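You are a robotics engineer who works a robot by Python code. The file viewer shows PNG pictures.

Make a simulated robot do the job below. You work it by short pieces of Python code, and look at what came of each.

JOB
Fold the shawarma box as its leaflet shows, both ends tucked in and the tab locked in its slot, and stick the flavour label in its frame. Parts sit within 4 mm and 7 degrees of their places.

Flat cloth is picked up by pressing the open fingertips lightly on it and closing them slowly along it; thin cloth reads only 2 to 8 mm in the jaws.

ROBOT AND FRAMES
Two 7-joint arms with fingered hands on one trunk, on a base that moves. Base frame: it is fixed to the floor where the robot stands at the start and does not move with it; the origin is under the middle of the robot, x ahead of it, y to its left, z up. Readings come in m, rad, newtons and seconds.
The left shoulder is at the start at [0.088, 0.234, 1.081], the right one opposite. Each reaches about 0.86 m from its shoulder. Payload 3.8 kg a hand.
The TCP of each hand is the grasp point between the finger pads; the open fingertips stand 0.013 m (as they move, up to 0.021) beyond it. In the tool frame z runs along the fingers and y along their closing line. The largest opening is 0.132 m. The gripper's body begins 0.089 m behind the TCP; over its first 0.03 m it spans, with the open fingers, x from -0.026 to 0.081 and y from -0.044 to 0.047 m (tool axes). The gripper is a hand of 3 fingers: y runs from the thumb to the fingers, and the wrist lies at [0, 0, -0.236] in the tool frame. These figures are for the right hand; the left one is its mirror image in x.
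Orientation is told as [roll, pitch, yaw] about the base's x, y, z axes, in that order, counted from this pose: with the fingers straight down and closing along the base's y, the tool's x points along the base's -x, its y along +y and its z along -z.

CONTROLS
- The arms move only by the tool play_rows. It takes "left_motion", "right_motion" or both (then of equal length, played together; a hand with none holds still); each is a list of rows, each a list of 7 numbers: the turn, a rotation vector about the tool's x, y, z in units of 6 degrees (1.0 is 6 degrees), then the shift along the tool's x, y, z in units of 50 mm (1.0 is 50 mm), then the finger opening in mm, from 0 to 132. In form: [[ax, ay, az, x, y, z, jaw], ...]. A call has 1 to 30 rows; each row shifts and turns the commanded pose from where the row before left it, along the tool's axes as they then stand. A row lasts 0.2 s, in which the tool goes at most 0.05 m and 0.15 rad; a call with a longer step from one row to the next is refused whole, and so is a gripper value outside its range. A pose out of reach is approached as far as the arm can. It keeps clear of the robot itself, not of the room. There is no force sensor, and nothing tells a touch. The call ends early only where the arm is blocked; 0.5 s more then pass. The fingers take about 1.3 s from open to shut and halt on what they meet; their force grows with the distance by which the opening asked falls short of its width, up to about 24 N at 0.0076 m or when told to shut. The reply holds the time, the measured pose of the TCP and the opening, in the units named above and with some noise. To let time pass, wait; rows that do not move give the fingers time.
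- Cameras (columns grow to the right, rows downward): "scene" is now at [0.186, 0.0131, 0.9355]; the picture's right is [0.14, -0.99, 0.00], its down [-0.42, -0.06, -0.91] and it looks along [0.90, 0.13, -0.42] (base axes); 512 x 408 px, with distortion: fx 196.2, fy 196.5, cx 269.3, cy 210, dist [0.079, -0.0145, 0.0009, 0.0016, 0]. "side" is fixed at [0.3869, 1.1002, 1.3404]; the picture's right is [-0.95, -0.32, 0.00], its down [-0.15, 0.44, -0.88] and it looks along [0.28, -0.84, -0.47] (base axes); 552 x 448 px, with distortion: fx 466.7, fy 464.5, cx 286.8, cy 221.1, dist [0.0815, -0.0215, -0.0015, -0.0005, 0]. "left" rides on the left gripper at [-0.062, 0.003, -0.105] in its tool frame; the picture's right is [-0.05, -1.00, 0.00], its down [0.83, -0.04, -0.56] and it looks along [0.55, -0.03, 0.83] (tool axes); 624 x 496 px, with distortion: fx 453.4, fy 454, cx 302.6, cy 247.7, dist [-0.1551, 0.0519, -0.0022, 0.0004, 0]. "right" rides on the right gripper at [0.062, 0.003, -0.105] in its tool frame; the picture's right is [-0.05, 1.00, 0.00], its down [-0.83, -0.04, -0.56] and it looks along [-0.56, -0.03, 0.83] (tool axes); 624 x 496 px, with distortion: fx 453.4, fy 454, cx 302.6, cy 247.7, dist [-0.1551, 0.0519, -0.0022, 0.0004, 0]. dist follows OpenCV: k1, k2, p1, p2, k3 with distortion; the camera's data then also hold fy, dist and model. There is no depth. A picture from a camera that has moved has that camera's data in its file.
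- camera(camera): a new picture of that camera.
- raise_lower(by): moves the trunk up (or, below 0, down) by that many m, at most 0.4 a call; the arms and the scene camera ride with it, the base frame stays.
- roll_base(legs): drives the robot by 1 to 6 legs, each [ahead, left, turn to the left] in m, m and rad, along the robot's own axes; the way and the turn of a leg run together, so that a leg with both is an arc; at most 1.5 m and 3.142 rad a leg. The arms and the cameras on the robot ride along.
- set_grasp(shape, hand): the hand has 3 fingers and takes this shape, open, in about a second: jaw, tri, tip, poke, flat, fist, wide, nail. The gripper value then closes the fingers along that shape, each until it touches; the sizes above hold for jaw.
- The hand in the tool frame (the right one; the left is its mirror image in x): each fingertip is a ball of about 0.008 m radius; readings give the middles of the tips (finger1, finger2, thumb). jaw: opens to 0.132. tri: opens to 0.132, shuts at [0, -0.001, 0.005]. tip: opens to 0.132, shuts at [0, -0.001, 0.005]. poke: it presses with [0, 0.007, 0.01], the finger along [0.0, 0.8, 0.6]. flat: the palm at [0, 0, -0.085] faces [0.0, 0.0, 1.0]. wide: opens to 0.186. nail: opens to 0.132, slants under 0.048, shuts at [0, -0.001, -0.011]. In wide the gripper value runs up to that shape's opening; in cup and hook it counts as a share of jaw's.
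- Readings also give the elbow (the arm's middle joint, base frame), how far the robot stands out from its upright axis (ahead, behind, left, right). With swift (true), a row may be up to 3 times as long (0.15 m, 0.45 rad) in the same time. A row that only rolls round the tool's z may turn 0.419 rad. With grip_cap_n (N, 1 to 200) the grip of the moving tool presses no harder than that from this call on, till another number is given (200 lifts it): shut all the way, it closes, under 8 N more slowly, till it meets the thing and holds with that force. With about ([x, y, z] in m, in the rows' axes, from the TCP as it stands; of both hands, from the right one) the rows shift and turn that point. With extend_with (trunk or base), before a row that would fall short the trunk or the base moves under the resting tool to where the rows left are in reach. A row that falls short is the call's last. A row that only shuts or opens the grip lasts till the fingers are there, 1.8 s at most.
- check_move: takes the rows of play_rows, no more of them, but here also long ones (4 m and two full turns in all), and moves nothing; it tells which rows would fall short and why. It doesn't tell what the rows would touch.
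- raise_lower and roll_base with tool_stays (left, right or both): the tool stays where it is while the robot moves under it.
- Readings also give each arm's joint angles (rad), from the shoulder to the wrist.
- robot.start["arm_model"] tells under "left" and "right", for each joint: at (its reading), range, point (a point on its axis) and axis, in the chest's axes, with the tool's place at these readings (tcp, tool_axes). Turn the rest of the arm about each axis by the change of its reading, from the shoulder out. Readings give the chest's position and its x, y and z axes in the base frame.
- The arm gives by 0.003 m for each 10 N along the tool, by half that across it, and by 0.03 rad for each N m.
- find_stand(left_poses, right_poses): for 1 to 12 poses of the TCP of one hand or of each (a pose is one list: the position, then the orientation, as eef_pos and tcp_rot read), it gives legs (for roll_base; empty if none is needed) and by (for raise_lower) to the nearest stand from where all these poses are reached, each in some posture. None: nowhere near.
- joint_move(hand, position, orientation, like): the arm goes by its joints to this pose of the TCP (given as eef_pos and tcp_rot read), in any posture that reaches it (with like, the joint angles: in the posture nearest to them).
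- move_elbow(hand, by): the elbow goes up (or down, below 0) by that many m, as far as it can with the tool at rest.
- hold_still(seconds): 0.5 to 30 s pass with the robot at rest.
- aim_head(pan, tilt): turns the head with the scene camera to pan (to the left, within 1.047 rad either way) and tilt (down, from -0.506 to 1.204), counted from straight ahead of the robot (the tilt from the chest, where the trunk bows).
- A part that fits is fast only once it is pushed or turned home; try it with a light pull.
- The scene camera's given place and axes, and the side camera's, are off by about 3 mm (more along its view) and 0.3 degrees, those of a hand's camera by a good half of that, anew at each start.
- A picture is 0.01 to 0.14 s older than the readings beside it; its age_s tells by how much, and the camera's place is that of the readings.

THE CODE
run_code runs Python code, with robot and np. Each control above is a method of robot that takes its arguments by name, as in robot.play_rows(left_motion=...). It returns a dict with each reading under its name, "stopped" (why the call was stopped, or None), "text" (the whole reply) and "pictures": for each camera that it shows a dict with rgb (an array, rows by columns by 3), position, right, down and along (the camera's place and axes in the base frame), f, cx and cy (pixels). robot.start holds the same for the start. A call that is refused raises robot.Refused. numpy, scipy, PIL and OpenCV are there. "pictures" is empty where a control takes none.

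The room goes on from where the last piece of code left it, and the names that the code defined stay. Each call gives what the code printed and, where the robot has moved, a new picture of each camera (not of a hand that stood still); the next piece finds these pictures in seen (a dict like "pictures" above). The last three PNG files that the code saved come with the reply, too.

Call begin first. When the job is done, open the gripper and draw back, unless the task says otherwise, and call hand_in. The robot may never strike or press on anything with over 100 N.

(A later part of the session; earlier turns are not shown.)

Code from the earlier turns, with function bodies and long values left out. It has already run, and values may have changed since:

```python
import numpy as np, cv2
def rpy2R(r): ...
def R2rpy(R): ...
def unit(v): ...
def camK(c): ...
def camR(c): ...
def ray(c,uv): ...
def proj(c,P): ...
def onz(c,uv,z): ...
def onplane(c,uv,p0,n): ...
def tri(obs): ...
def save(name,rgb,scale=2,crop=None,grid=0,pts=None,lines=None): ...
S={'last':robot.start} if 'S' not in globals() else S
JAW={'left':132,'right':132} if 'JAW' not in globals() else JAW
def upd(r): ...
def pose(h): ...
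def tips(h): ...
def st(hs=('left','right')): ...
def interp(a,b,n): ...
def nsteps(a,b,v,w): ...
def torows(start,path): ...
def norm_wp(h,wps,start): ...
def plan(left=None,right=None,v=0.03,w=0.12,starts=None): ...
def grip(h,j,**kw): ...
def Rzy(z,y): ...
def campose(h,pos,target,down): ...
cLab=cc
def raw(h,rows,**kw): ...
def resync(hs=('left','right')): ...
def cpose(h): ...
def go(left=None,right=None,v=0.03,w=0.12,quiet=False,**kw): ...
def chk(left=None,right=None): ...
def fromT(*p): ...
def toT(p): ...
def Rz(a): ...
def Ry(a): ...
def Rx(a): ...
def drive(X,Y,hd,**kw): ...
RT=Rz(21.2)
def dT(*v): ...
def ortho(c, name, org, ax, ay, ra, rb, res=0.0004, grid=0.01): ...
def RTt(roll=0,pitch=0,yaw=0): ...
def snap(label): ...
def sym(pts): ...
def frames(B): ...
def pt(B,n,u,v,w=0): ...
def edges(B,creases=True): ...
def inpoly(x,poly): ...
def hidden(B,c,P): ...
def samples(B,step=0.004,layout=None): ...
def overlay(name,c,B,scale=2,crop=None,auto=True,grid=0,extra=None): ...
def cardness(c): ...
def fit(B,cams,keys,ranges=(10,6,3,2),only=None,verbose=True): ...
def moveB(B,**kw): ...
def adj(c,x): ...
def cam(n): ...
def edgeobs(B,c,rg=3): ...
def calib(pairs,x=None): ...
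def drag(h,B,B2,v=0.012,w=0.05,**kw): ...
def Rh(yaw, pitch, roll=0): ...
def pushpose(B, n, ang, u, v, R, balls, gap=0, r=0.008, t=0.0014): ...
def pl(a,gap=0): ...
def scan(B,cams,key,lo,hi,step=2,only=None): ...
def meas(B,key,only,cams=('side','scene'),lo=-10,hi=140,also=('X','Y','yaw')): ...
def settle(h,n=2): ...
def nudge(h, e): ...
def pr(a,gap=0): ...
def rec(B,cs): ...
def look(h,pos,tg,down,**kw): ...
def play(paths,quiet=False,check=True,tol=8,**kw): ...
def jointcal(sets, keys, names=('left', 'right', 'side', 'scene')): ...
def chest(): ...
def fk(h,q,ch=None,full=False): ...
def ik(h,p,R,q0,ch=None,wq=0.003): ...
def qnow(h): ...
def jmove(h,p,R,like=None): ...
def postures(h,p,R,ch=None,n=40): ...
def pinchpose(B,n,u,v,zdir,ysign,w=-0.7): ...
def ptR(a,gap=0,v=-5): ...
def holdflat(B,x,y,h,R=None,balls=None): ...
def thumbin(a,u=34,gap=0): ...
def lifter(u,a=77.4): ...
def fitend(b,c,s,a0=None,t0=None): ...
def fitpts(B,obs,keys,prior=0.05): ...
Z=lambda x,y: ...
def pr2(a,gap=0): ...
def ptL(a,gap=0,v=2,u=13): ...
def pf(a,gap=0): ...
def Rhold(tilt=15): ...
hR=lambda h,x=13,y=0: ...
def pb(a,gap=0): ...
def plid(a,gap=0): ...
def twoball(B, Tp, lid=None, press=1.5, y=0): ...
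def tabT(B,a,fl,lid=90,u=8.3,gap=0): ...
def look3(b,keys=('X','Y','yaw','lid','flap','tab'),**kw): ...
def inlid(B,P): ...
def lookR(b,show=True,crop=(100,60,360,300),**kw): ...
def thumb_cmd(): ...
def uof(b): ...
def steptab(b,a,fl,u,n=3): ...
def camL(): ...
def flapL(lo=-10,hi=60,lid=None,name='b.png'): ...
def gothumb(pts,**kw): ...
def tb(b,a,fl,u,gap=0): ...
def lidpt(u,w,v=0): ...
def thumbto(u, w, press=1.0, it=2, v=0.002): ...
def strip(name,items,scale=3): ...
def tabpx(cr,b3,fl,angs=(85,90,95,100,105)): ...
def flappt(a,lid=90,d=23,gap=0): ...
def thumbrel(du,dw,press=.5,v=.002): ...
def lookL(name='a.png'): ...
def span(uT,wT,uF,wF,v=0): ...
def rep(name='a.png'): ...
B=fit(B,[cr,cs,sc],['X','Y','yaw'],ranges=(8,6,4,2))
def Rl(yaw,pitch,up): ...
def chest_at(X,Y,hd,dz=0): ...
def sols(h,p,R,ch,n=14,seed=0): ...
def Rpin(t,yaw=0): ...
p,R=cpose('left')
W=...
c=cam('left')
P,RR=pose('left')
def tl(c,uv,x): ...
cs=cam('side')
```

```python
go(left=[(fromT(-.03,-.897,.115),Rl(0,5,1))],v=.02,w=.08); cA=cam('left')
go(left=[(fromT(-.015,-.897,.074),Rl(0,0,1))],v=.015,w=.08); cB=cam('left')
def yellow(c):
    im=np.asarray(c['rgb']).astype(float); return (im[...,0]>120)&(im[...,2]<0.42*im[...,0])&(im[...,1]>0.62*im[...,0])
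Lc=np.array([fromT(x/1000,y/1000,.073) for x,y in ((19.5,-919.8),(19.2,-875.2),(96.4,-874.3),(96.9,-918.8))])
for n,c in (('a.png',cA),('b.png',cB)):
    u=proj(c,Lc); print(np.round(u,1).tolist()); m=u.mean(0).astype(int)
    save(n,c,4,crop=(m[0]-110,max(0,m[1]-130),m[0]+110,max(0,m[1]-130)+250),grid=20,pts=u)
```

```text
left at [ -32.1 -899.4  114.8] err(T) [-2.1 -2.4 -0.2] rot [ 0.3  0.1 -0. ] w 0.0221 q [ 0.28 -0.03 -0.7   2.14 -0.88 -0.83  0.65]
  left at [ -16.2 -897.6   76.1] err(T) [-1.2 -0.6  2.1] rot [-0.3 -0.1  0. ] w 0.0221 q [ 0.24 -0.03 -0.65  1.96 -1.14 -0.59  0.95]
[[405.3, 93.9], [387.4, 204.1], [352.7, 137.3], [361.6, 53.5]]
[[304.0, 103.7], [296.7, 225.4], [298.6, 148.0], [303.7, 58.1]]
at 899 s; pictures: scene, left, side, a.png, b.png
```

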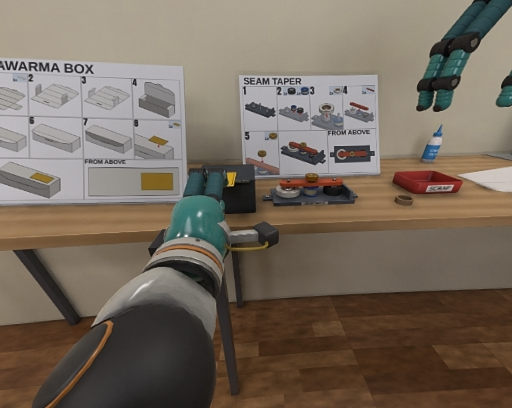

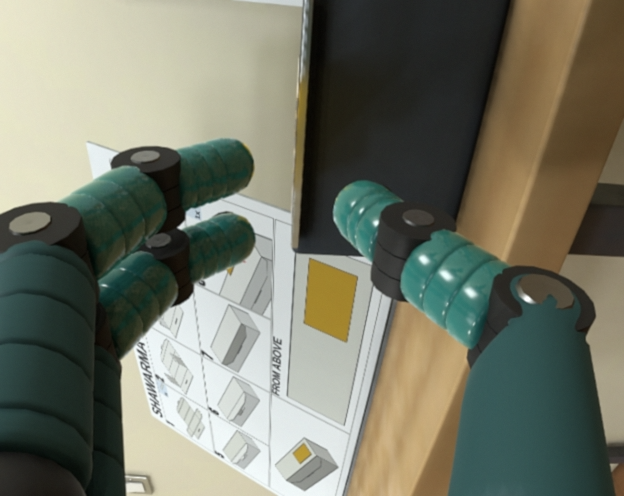

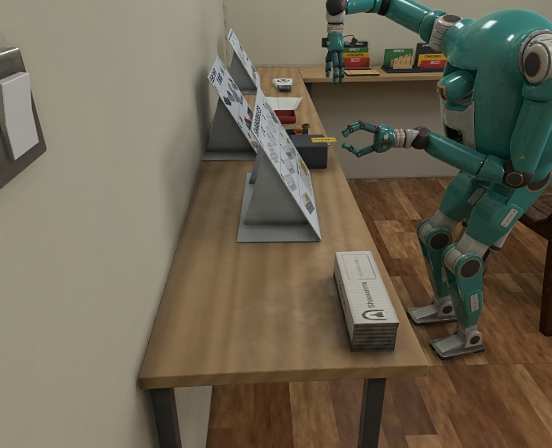

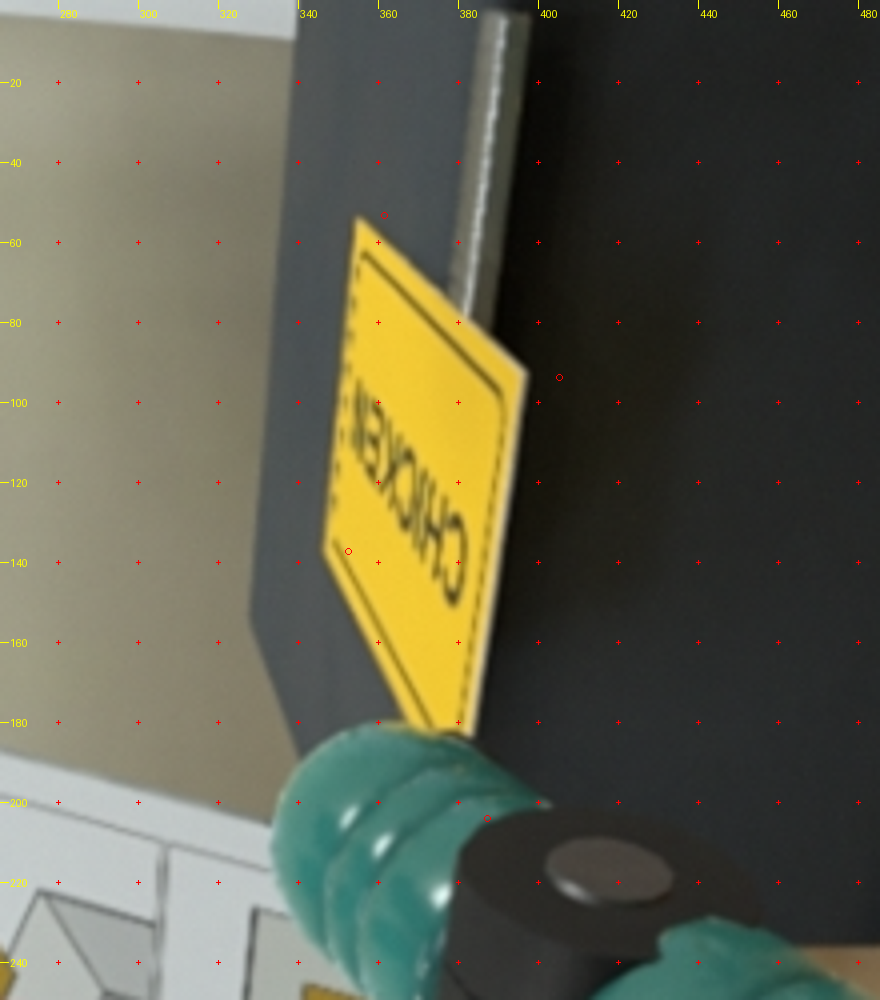

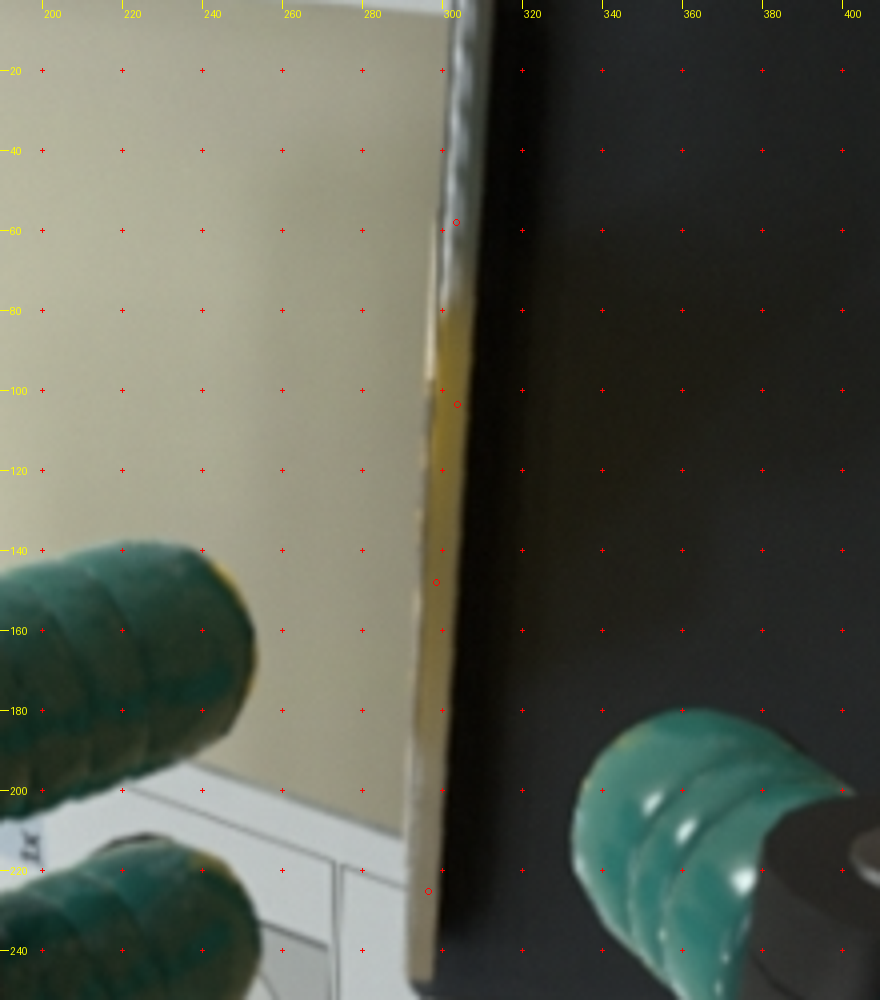

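```python
h=lambda u,v:(u/2-.5,v/2-.5)
for a,b_ in (((396.5,92.5),h(506,388)),((354.5,54),h(525,600)),((346,137),h(665,599))):
    P_,e=tri([(cA,a),(cLab,b_)]); print(np.round(toT(P_)*1000,1),np.round(np.array(e)*1000,1))
for zz in (.8755,):
    print([np.round(toT(onz(cLab,h(u,v),zz))*1000,1).tolist() for u,v in ((506,388),(674,387),(665,599),(525,600),(415,463),(769,459))])
    print([np.round(toT(onz(cA,uv,zz))*1000,1).tolist() for uv in ((396.5,92.5),(354.5,54),(346,137),(382,78))])
```

```text
[  17.7 -920.    76.6] [0.6 0.6]
[  93.1 -918.7   77.2] [0.4 0.4]
[  92.7 -875.2   77.3] [0.5 0.5]
[[18.0, -919.5, 75.5], [17.7, -875.4, 75.5], [94.0, -874.6, 75.5], [94.5, -918.5, 75.5], [42.0, -946.6, 75.5], [40.6, -847.8, 75.5]]
[[22.1, -919.4, 75.5], [102.1, -917.4, 75.5], [102.2, -872.2, 75.5], [44.0, -919.3, 75.5]]
at 899 s; pictures: none, as the robot has not moved
```

```python
def settle(h,p,R,tol=0.7,it=3,v=.004):
    go(**{h:(p,R)},v=v,w=.05,quiet=True)
    for k in range(it):
        e=p-pose(h)[0]
        if np.linalg.norm(e)*1000<tol: break
        go(**{h:(cpose(h)[0]+np.clip(e*0.8,-.003,.003),R)},v=v,quiet=True)
    print(' ',h,'at',np.round(toT(pose(h)[0])*1000,1),'aim',np.round(toT(p)*1000,1))
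settle('left',fromT(.0225,-.8973,.0763),Rl(0.7,0,1),v=.008)
cC=cam('left'); save('a.png',cC,3,crop=(130,60,460,380),grid=20)
save('b.png',cam('side'),10,crop=(300,110,390,175))
```

```text
left at [  19.8 -896.7   75.5] aim [  22.5 -897.3   76.3]
at 902 s; pictures: scene, left, side, a.png, b.png
```

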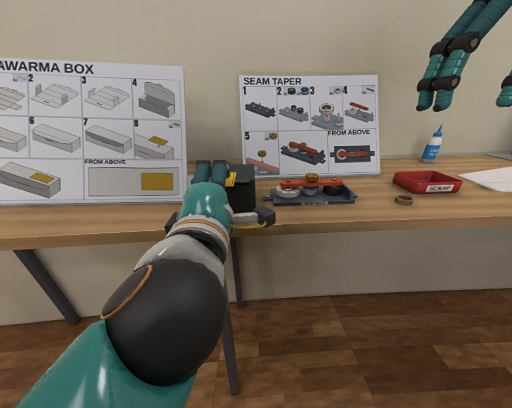

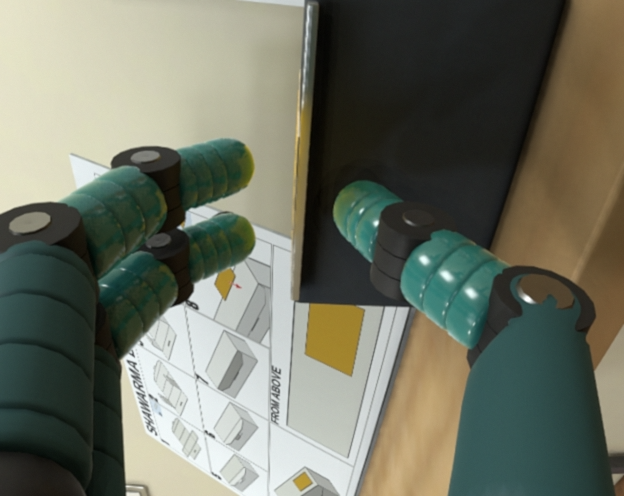

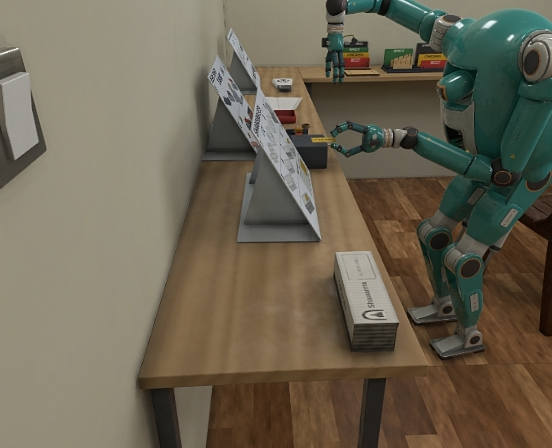

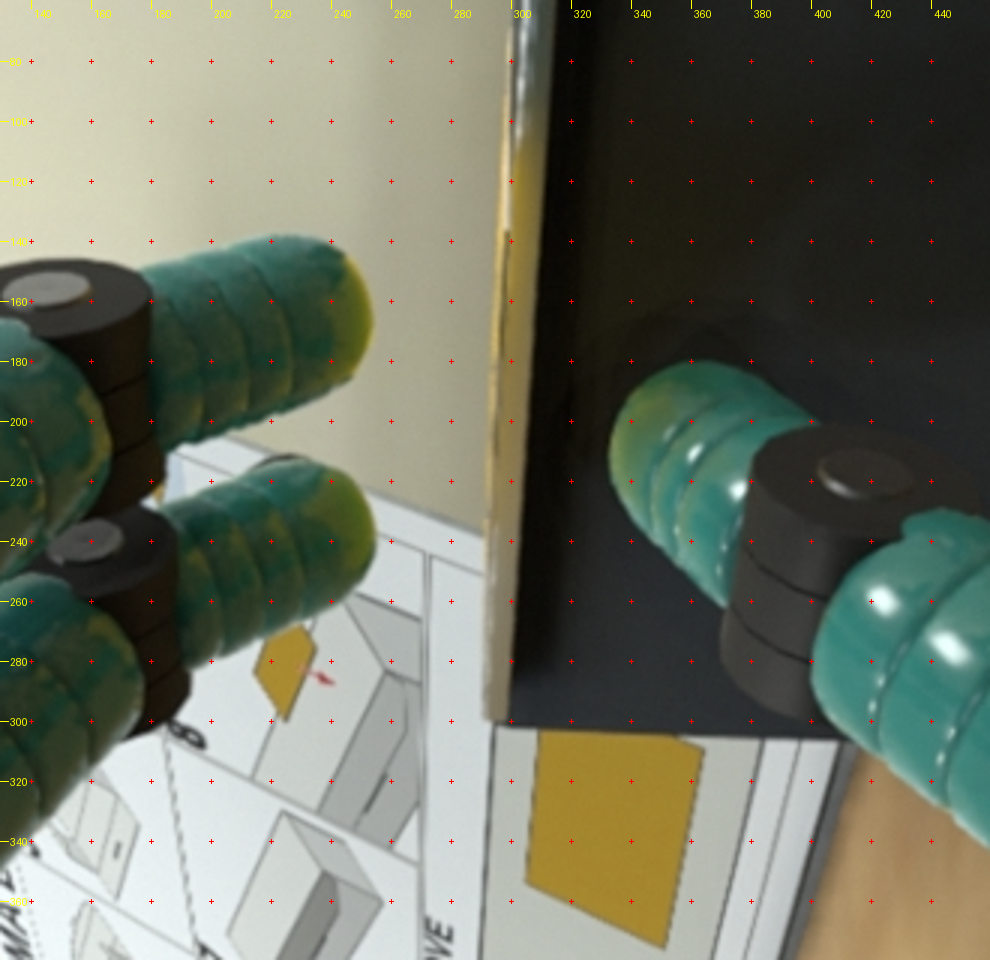

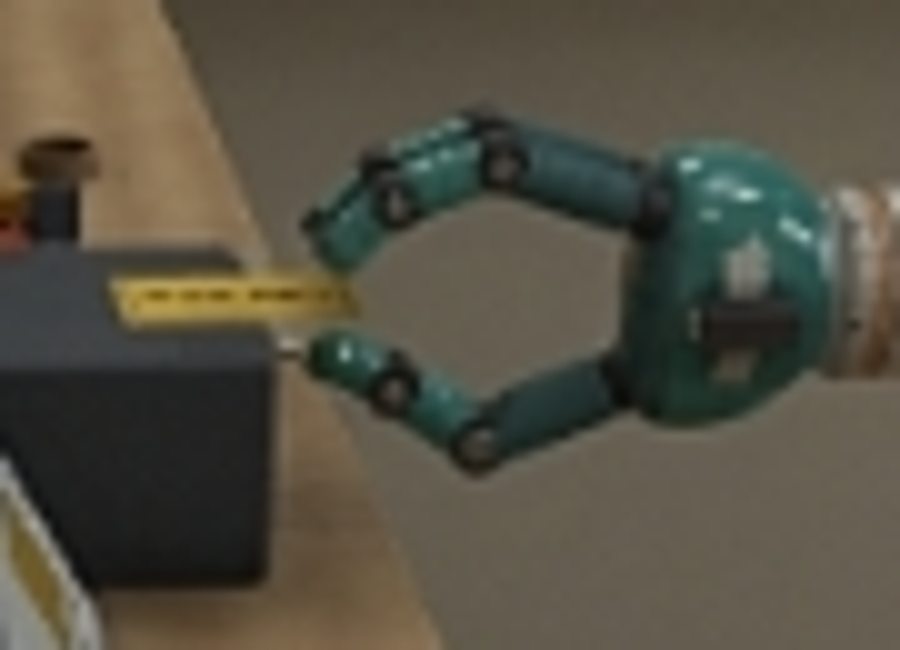

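```python
print(np.round(toT(cpose('left')[0])*1000,1))
p,R=cpose('left'); go(left=(p+RT@[.003,0,0],R),v=.004)
upd(robot.hold_still(seconds=.6)); print(np.round(toT(pose('left')[0])*1000,1),np.round(toT(tips('left'))*1000,1))
cC=cam('left'); 
Lc=np.array([fromT(x/1000,y/1000,.0765) for x,y in ((17.7,-919.6),(17.3,-875.4),(93,-874.8),(93.4,-918.7))])
save('a.png',cC,3,crop=(130,60,460,380),grid=20,pts=proj(cC,Lc))
```

```text
[  21.6 -895.9   75.3]
  left at [  23.9 -897.2   77.2] err(T) [-0.7 -1.2  1.9] rot [-0.2 -0.1 -0.1] w 0.0221 q [ 0.35 -0.07 -0.58  1.85 -1.1  -0.58  0.95]
[  23.9 -897.3   77.1] [[  28.6 -909.1   96. ]
 [  29.1 -884.3   95.8]
 [  28.7 -896.7   57. ]]
at 903 s; pictures: scene, left, side, a.png
```

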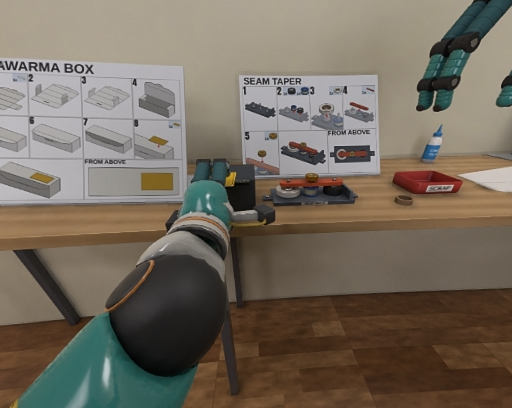

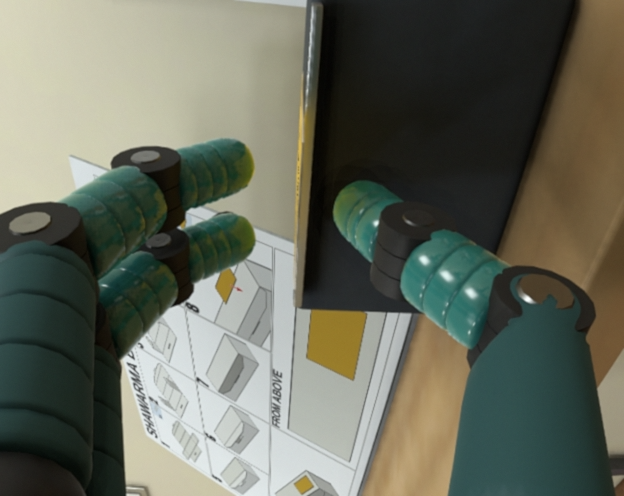

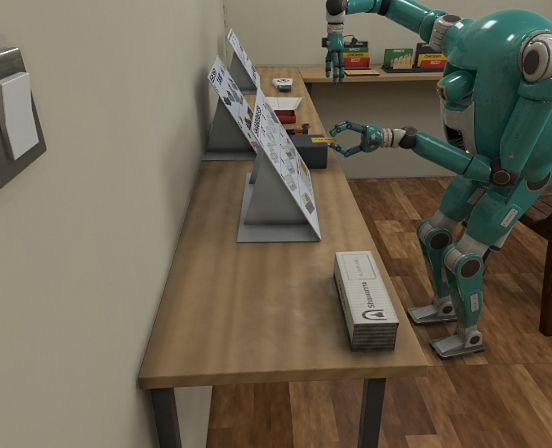

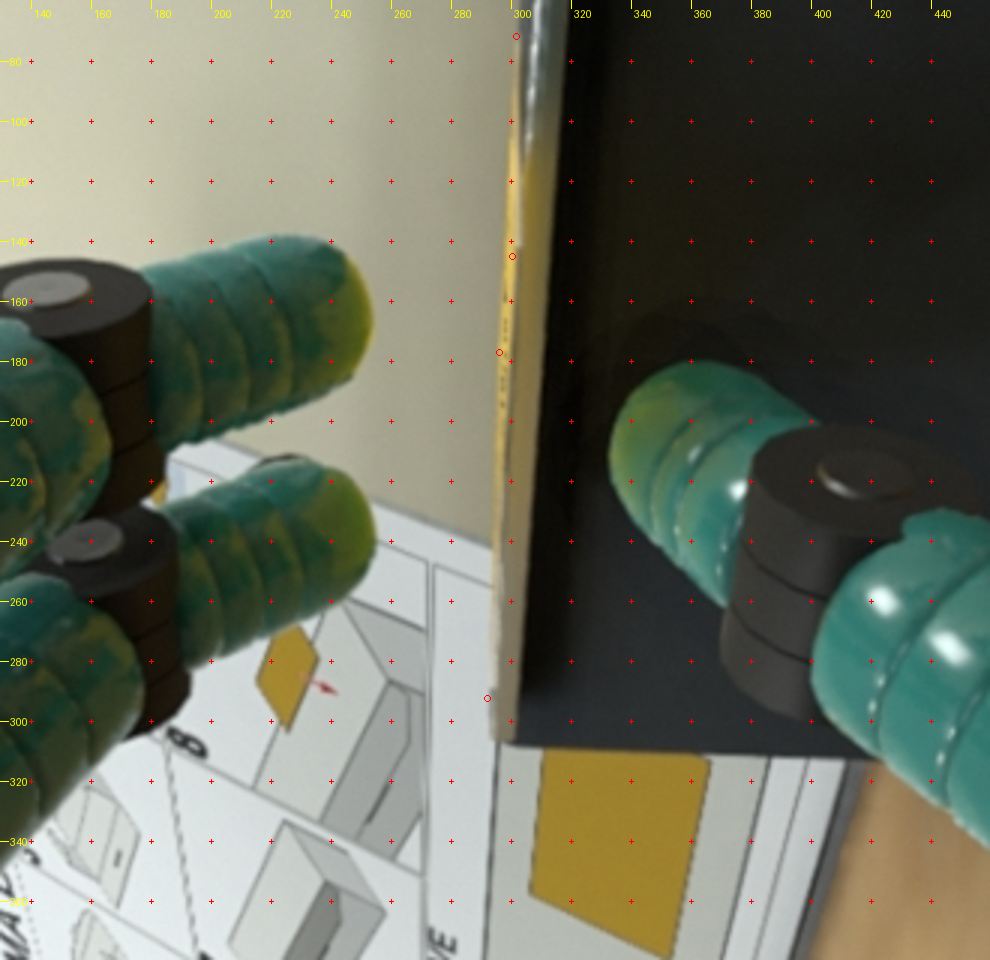

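```python
grip('left',10); print(S['last']['left_gripper_width'])
grip('left',0,grip_cap_n=7); upd(robot.hold_still(seconds=1.5)); print(S['last']['left_gripper_width'],S['last']['left_fingertips'],np.round(toT(pose('left')[0])*1000,1))
cC=cam('left'); save('a.png',cC,3,crop=(130,40,460,360),grid=20,pts=proj(cC,Lc))
save('b.png',cam('side'),10,crop=(300,110,390,175))
```

```text
0.0113
0.0002 [[-0.0116, 0.0057, 0.0045], [0.0124, 0.0058, 0.0047], [0.0004, -0.0072, 0.0035]] [  23.8 -897.2   77. ]
at 907 s; pictures: scene, left, side, a.png, b.png
```

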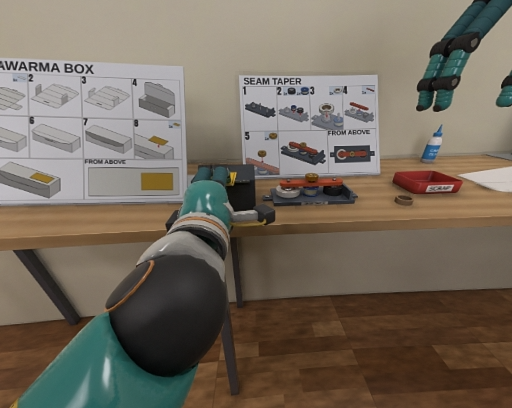

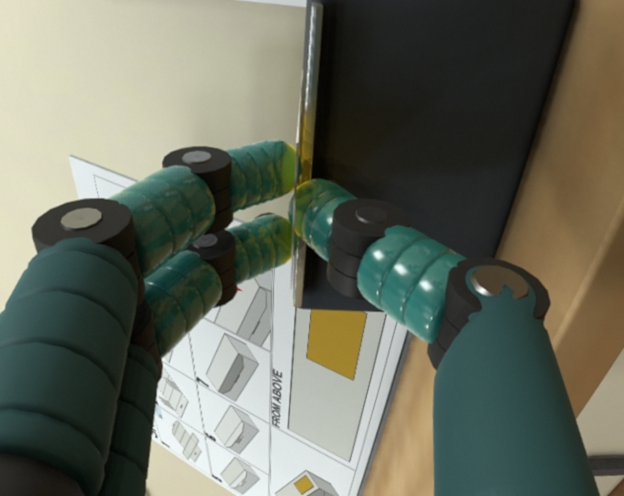

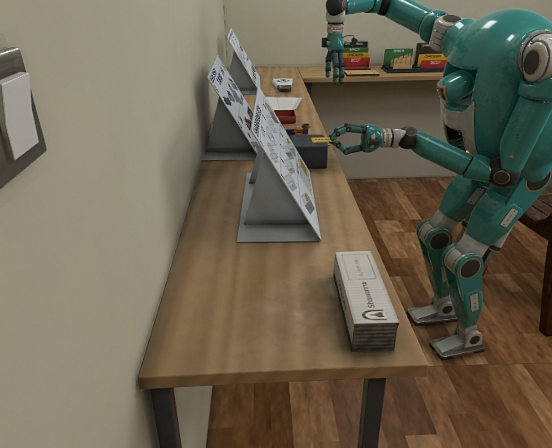

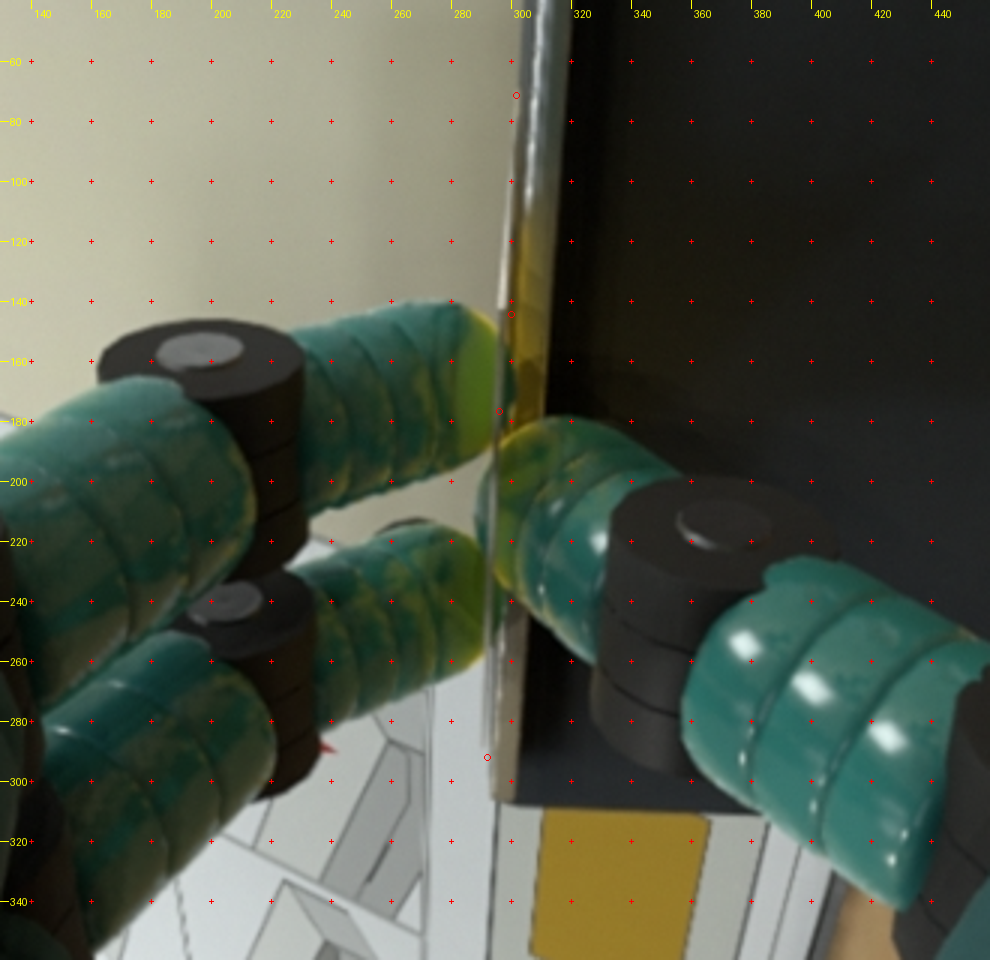

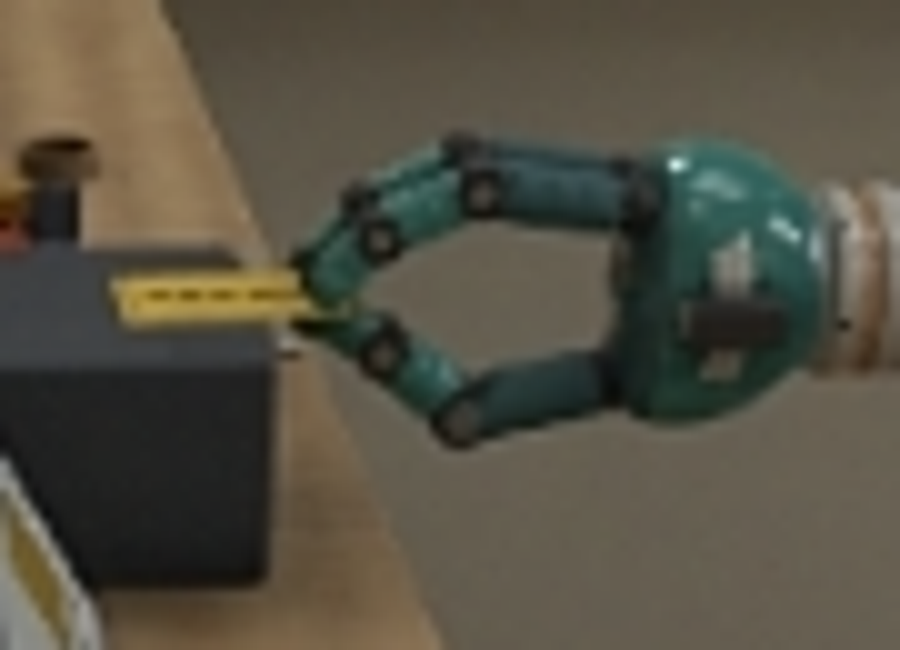

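```python
p,R=cpose('left'); go(left=[(p+RT@[-.002,0,.004],R),(p+RT@[-.008,0,.009],R)],v=.002)
print(S['last']['left_gripper_width'],S['last']['left_fingertips'])
cC=cam('left'); save('a.png',cC,3,crop=(130,40,460,360),grid=20)
save('b.png',cam('side'),10,crop=(300,110,390,175))
```

```text
left at [  15.7 -897.    82.9] err(T) [-0.9 -1.1 -1.4] rot [-0.2 -0.1 -0.1] w 0.0002 q [ 0.33 -0.06 -0.6   1.89 -1.08 -0.6   0.92]
0.0002 [[-0.0116, 0.0057, 0.0045], [0.0124, 0.0058, 0.0047], [0.0004, -0.0072, 0.0035]]
at 908 s; pictures: scene, left, side, a.png, b.png
```

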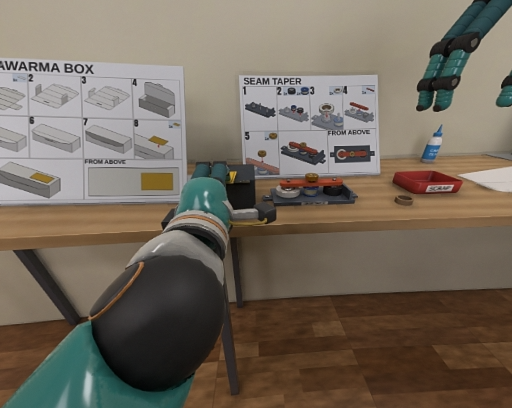

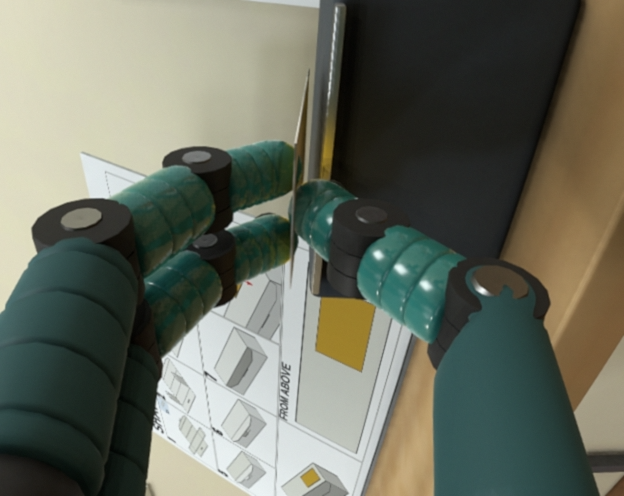

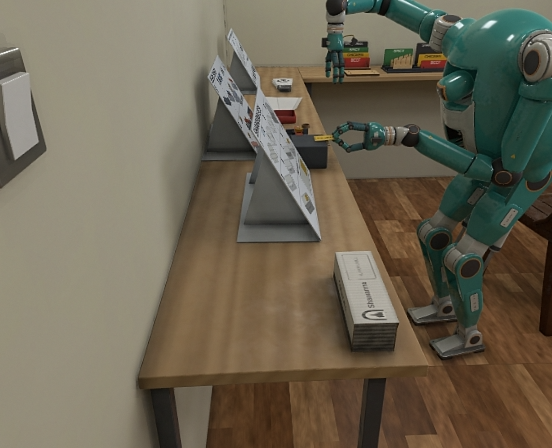

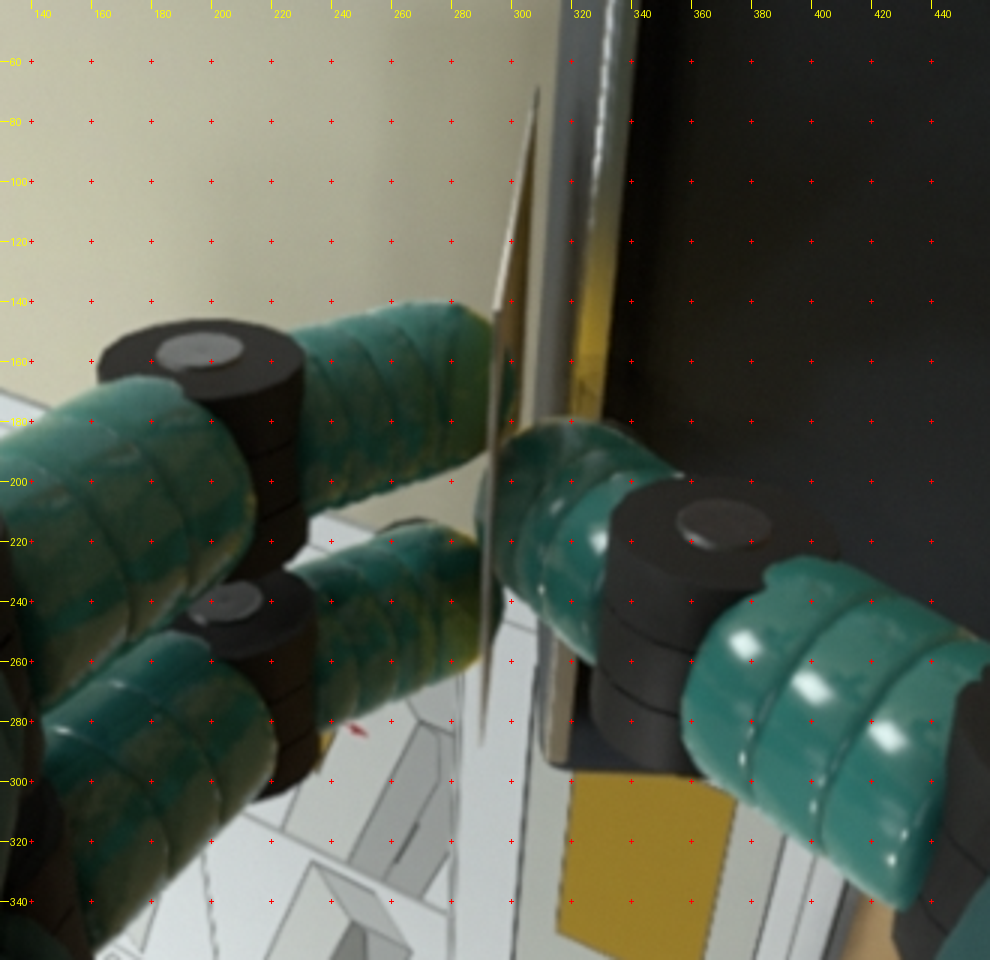

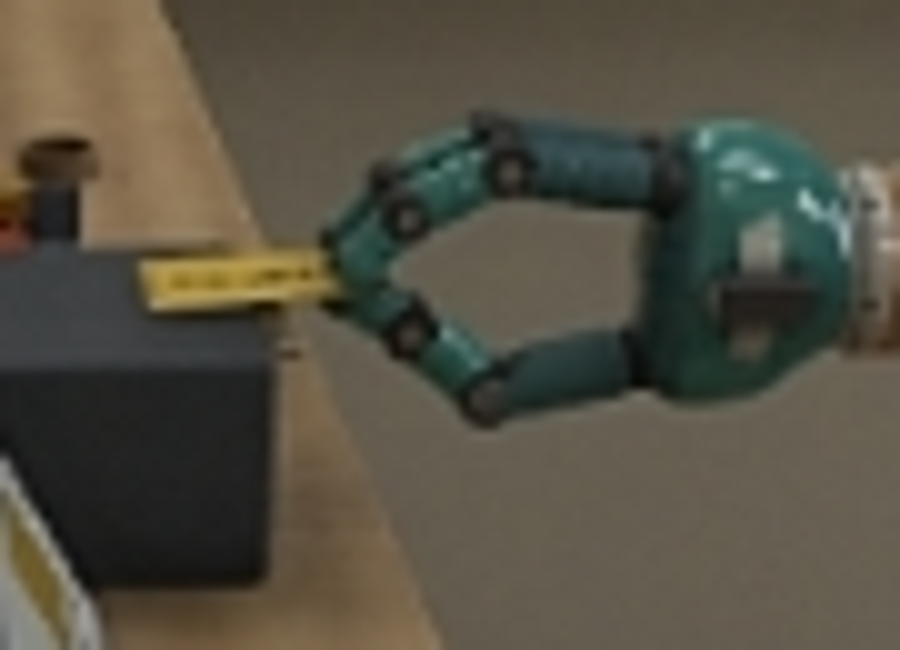

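```python
p,R=cpose('left'); go(left=[(fromT(.0,-.885,.12),Rl(0,3,1))],v=.008,w=.04)
c1=cam('left'); upd(robot.hold_still(seconds=6)); c2=cam('left')
strip('a.png',[(c1,(250,40,350,310)),(c2,(250,40,350,310))],3)
print(S['last']['left_gripper_width'],S['last']['left_fingertips'])
```

```text
left at [  -1.  -887.1  119.5] err(T) [-1.  -2.1 -0.5] rot [ 0.   0.1 -0.1] w 0.0002 q [ 0.35 -0.01 -0.63  2.08 -0.83 -0.78  0.68]
0.0002 [[-0.0116, 0.0057, 0.0045], [0.0124, 0.0058, 0.0047], [0.0004, -0.0072, 0.0035]]
at 916 s; pictures: scene, left, side, a.png
```

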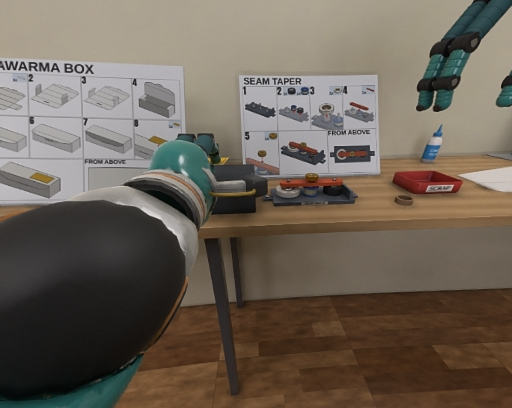

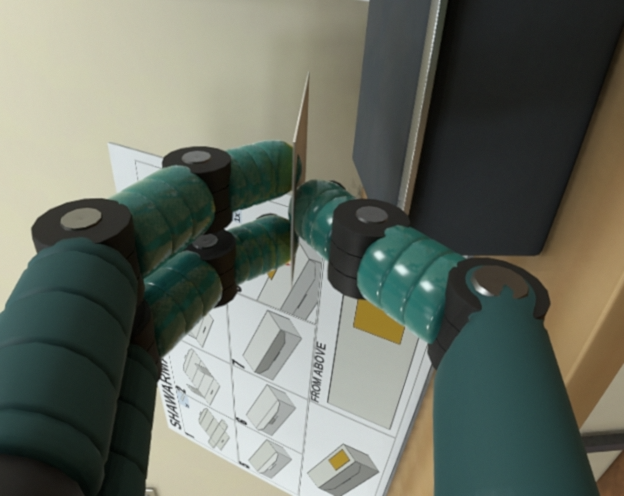

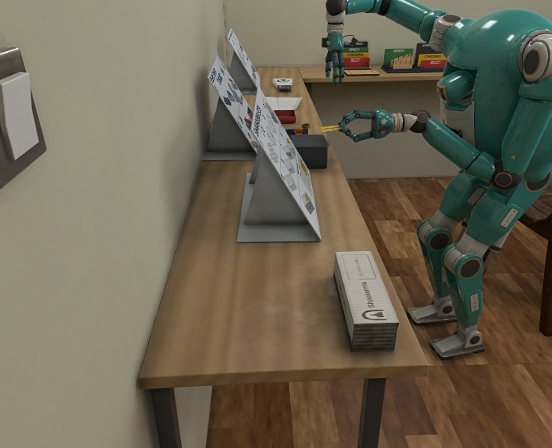

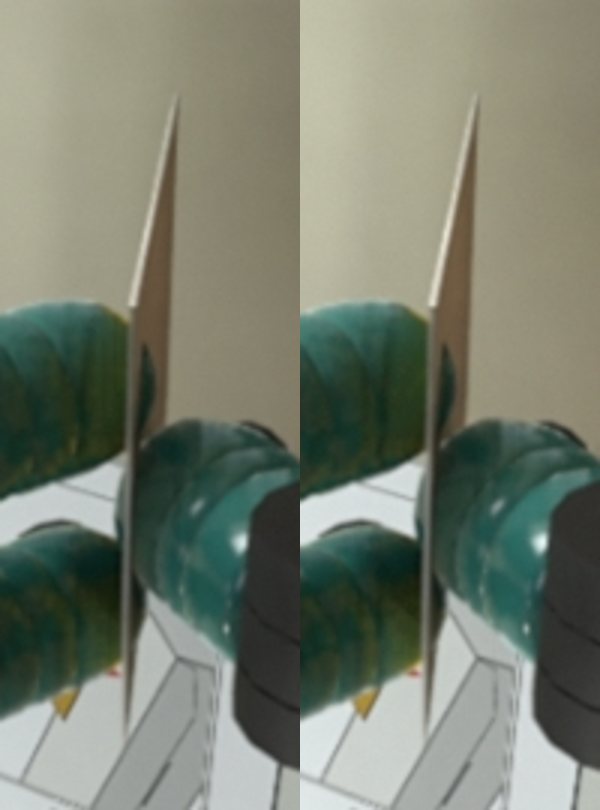

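```python
drive(-.515,-.7,0); resync(); print(np.round(toT(pose('left')[0])*1000,1),np.round(toT(pose('right')[0])*1000,1))
drive(-.515,-.1,0); resync(); print(np.round(toT(pose('left')[0])*1000,1),np.round(toT(pose('right')[0])*1000,1))
c3=cam('left'); strip('a.png',[(c2,(250,40,350,310)),(c3,(250,40,350,310))],3)
```

```text
base T [-0.5091 -0.6979] -0.5735193752903658
[  -6.4 -714.4  118.7] [  -87.2 -1066.4   201.6]
base T [-0.5177 -0.1103] -0.1151531391857068
[ -11.3 -118.8  119.5] [ -87.6 -471.5  200.2]
at 925 s; pictures: scene, right, left, side, a.png
```

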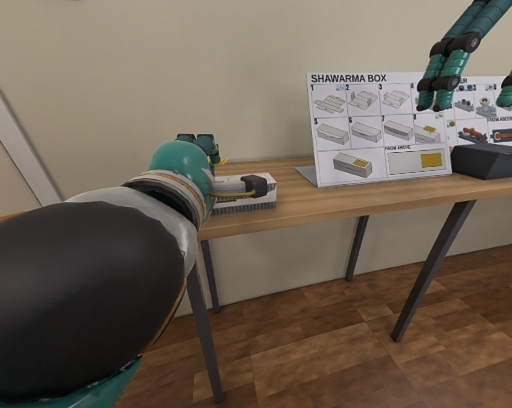

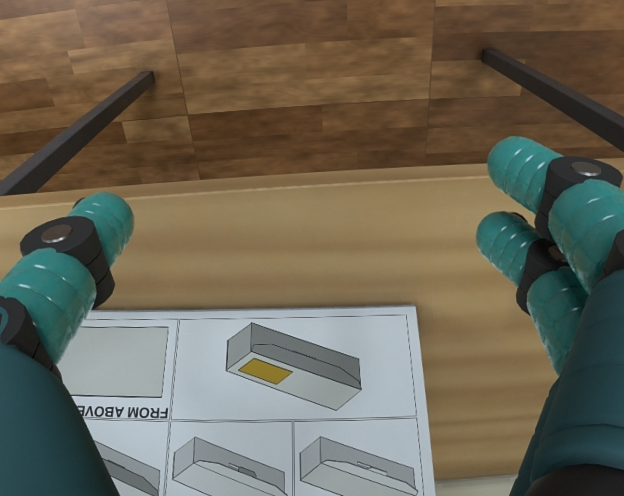

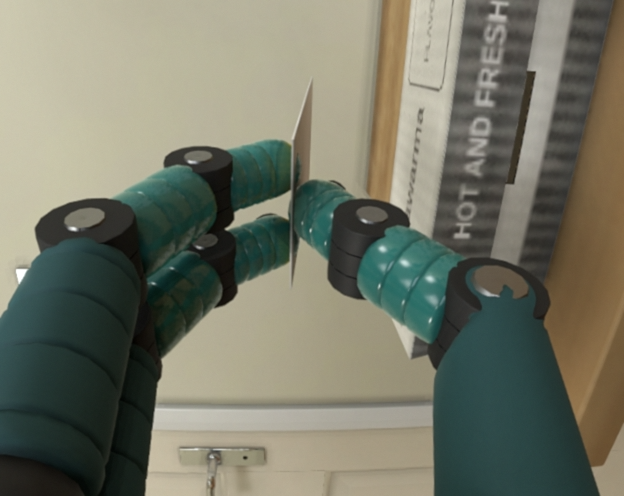

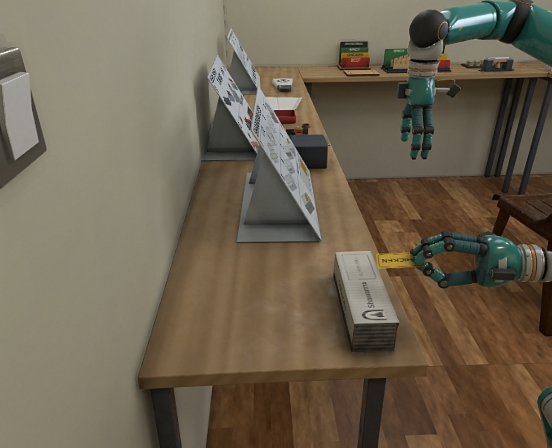

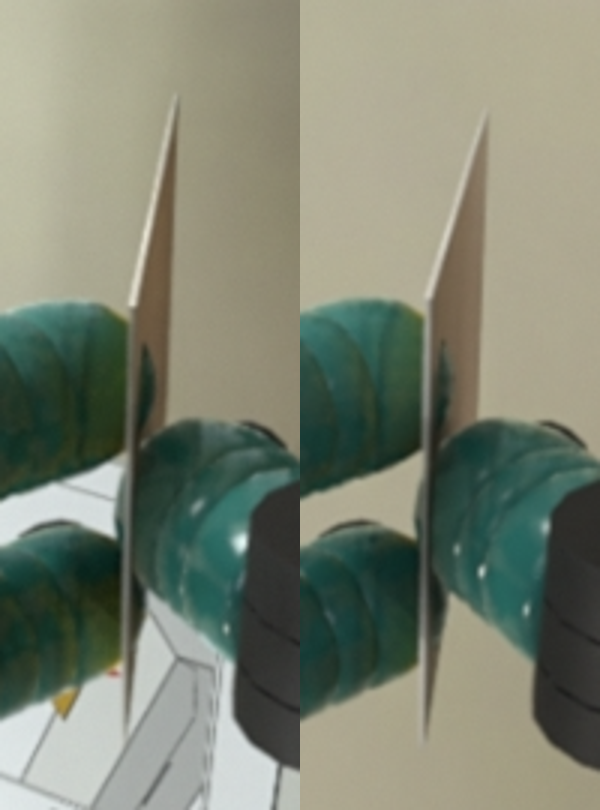

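```python
W=[(fromT(.02,-.11,.155),Rl(-15,8,1)),(fromT(.06,-.11,.165),Rl(-50,18,1)),(fromT(.077,-.14,.15),Rl(-90,28,1))]
go(left=W,v=.012,w=.06)
c4=cam('left'); strip('a.png',[(c3,(250,40,350,310)),(c4,(250,40,350,310))],3)
r=upd(robot.set_grasp(shape='flat',hand='right')); print(r['right_fingertips'],r['right_gripper_width'],JAW); resync(('right',)); print(JAW)
```

```text
left at [  77.4 -140.   150.4] err(T) [0.4 0.  0.4] rot [0.1 0.2 0.3] w 0.0002 q [ 1.3   0.6  -0.59  1.24  1.84 -1.17 -1.01]
[[0.0118, 0.0235, 0.0157], [-0.0123, 0.0224, 0.0155], [-0.0006, 0.0215, 0.0023]] 0.0002 {'left': 0.0, 'right': 100.0}
{'left': 0.0, 'right': 100.0}
at 932 s; pictures: scene, right, left, side, a.png
```

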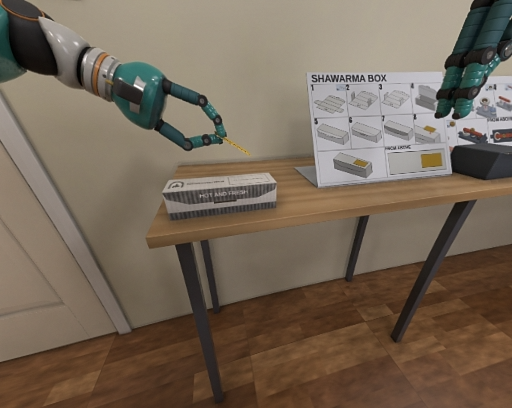

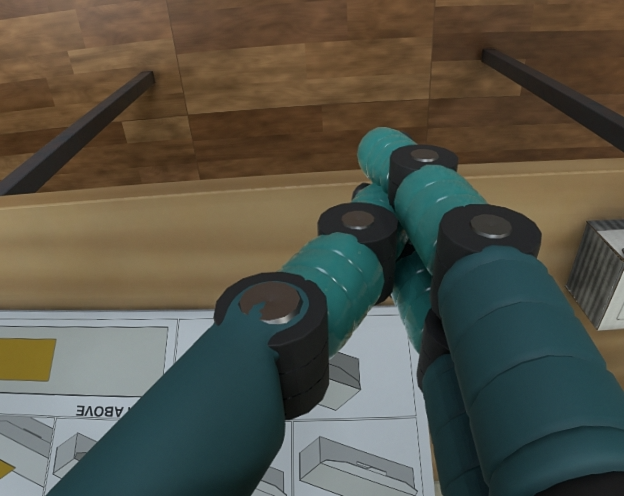

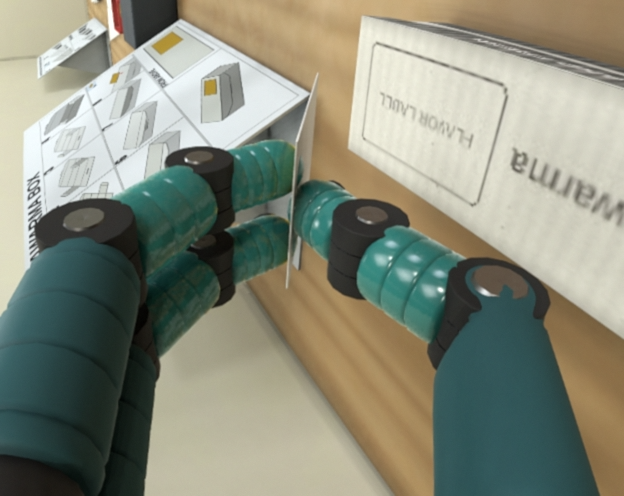

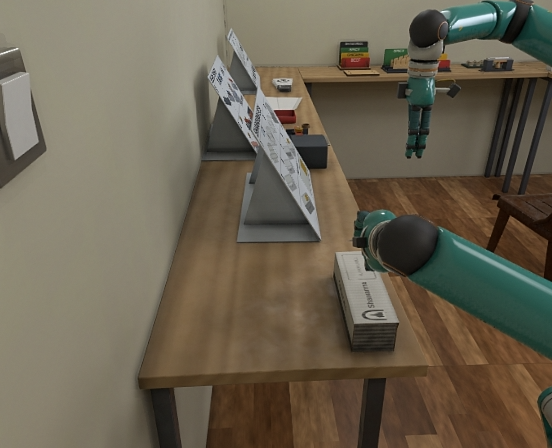

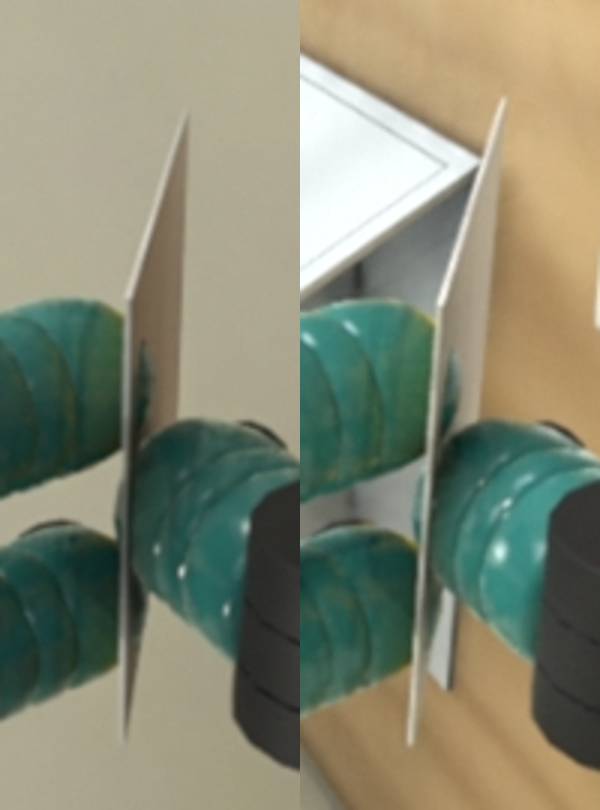

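```python
B=moveB(B,lid=88.7,front=89.3,back=90.5,flap=92)
Rv=Rpin(25); Pv=fromT(.045,-.275,.175)
chk(right=[(fromT(-.05,-.36,.2),Rpin(15)),(Pv,Rv),(fromT(.077,-.26,.07),Rpin(38))])
go(right=[(fromT(-.05,-.36,.2),Rpin(15)),(Pv,Rv)],v=.025,w=.1)
go(left=[(fromT(.077,-.165,.118),Rl(-90,28,1))],v=.008)
cr=cam('right'); cl=cam('left'); sc=cam('scene')
B=fit(B,[cr,cl,sc],['X','Y','yaw'],ranges=(8,6,4,2))
overlay('a.png',cr,B,auto=False,scale=2); overlay('b.png',cl,B,auto=False,scale=2)
```

```text
every row is in reach
right fingertips at the last pose, as now bent (base frame): [[0.496, 0.327, 0.872], [0.519, 0.335, 0.872], [0.511, 0.321, 0.882]]
  right at [  44.8 -275.6  176.1] err(T) [-0.2 -0.6  1.1] rot [ 0.  -0.1  0.2] w 0.0002 q [ 1.77  1.16 -1.3   1.47 -1.1   1.29  2.22]
  left at [  77.2 -165.2  116.1] err(T) [ 0.2 -0.2 -1.9] rot [0.1 0.3 0.3] w 0.0002 q [ 1.28  0.53 -0.63  1.17  1.82 -1.11 -1.06]
{'X': 75.6, 'Y': -137.2, 'yaw': 0.2} n 984 med 0.48
at 936 s; pictures: scene, right, left, side, a.png, b.png
```

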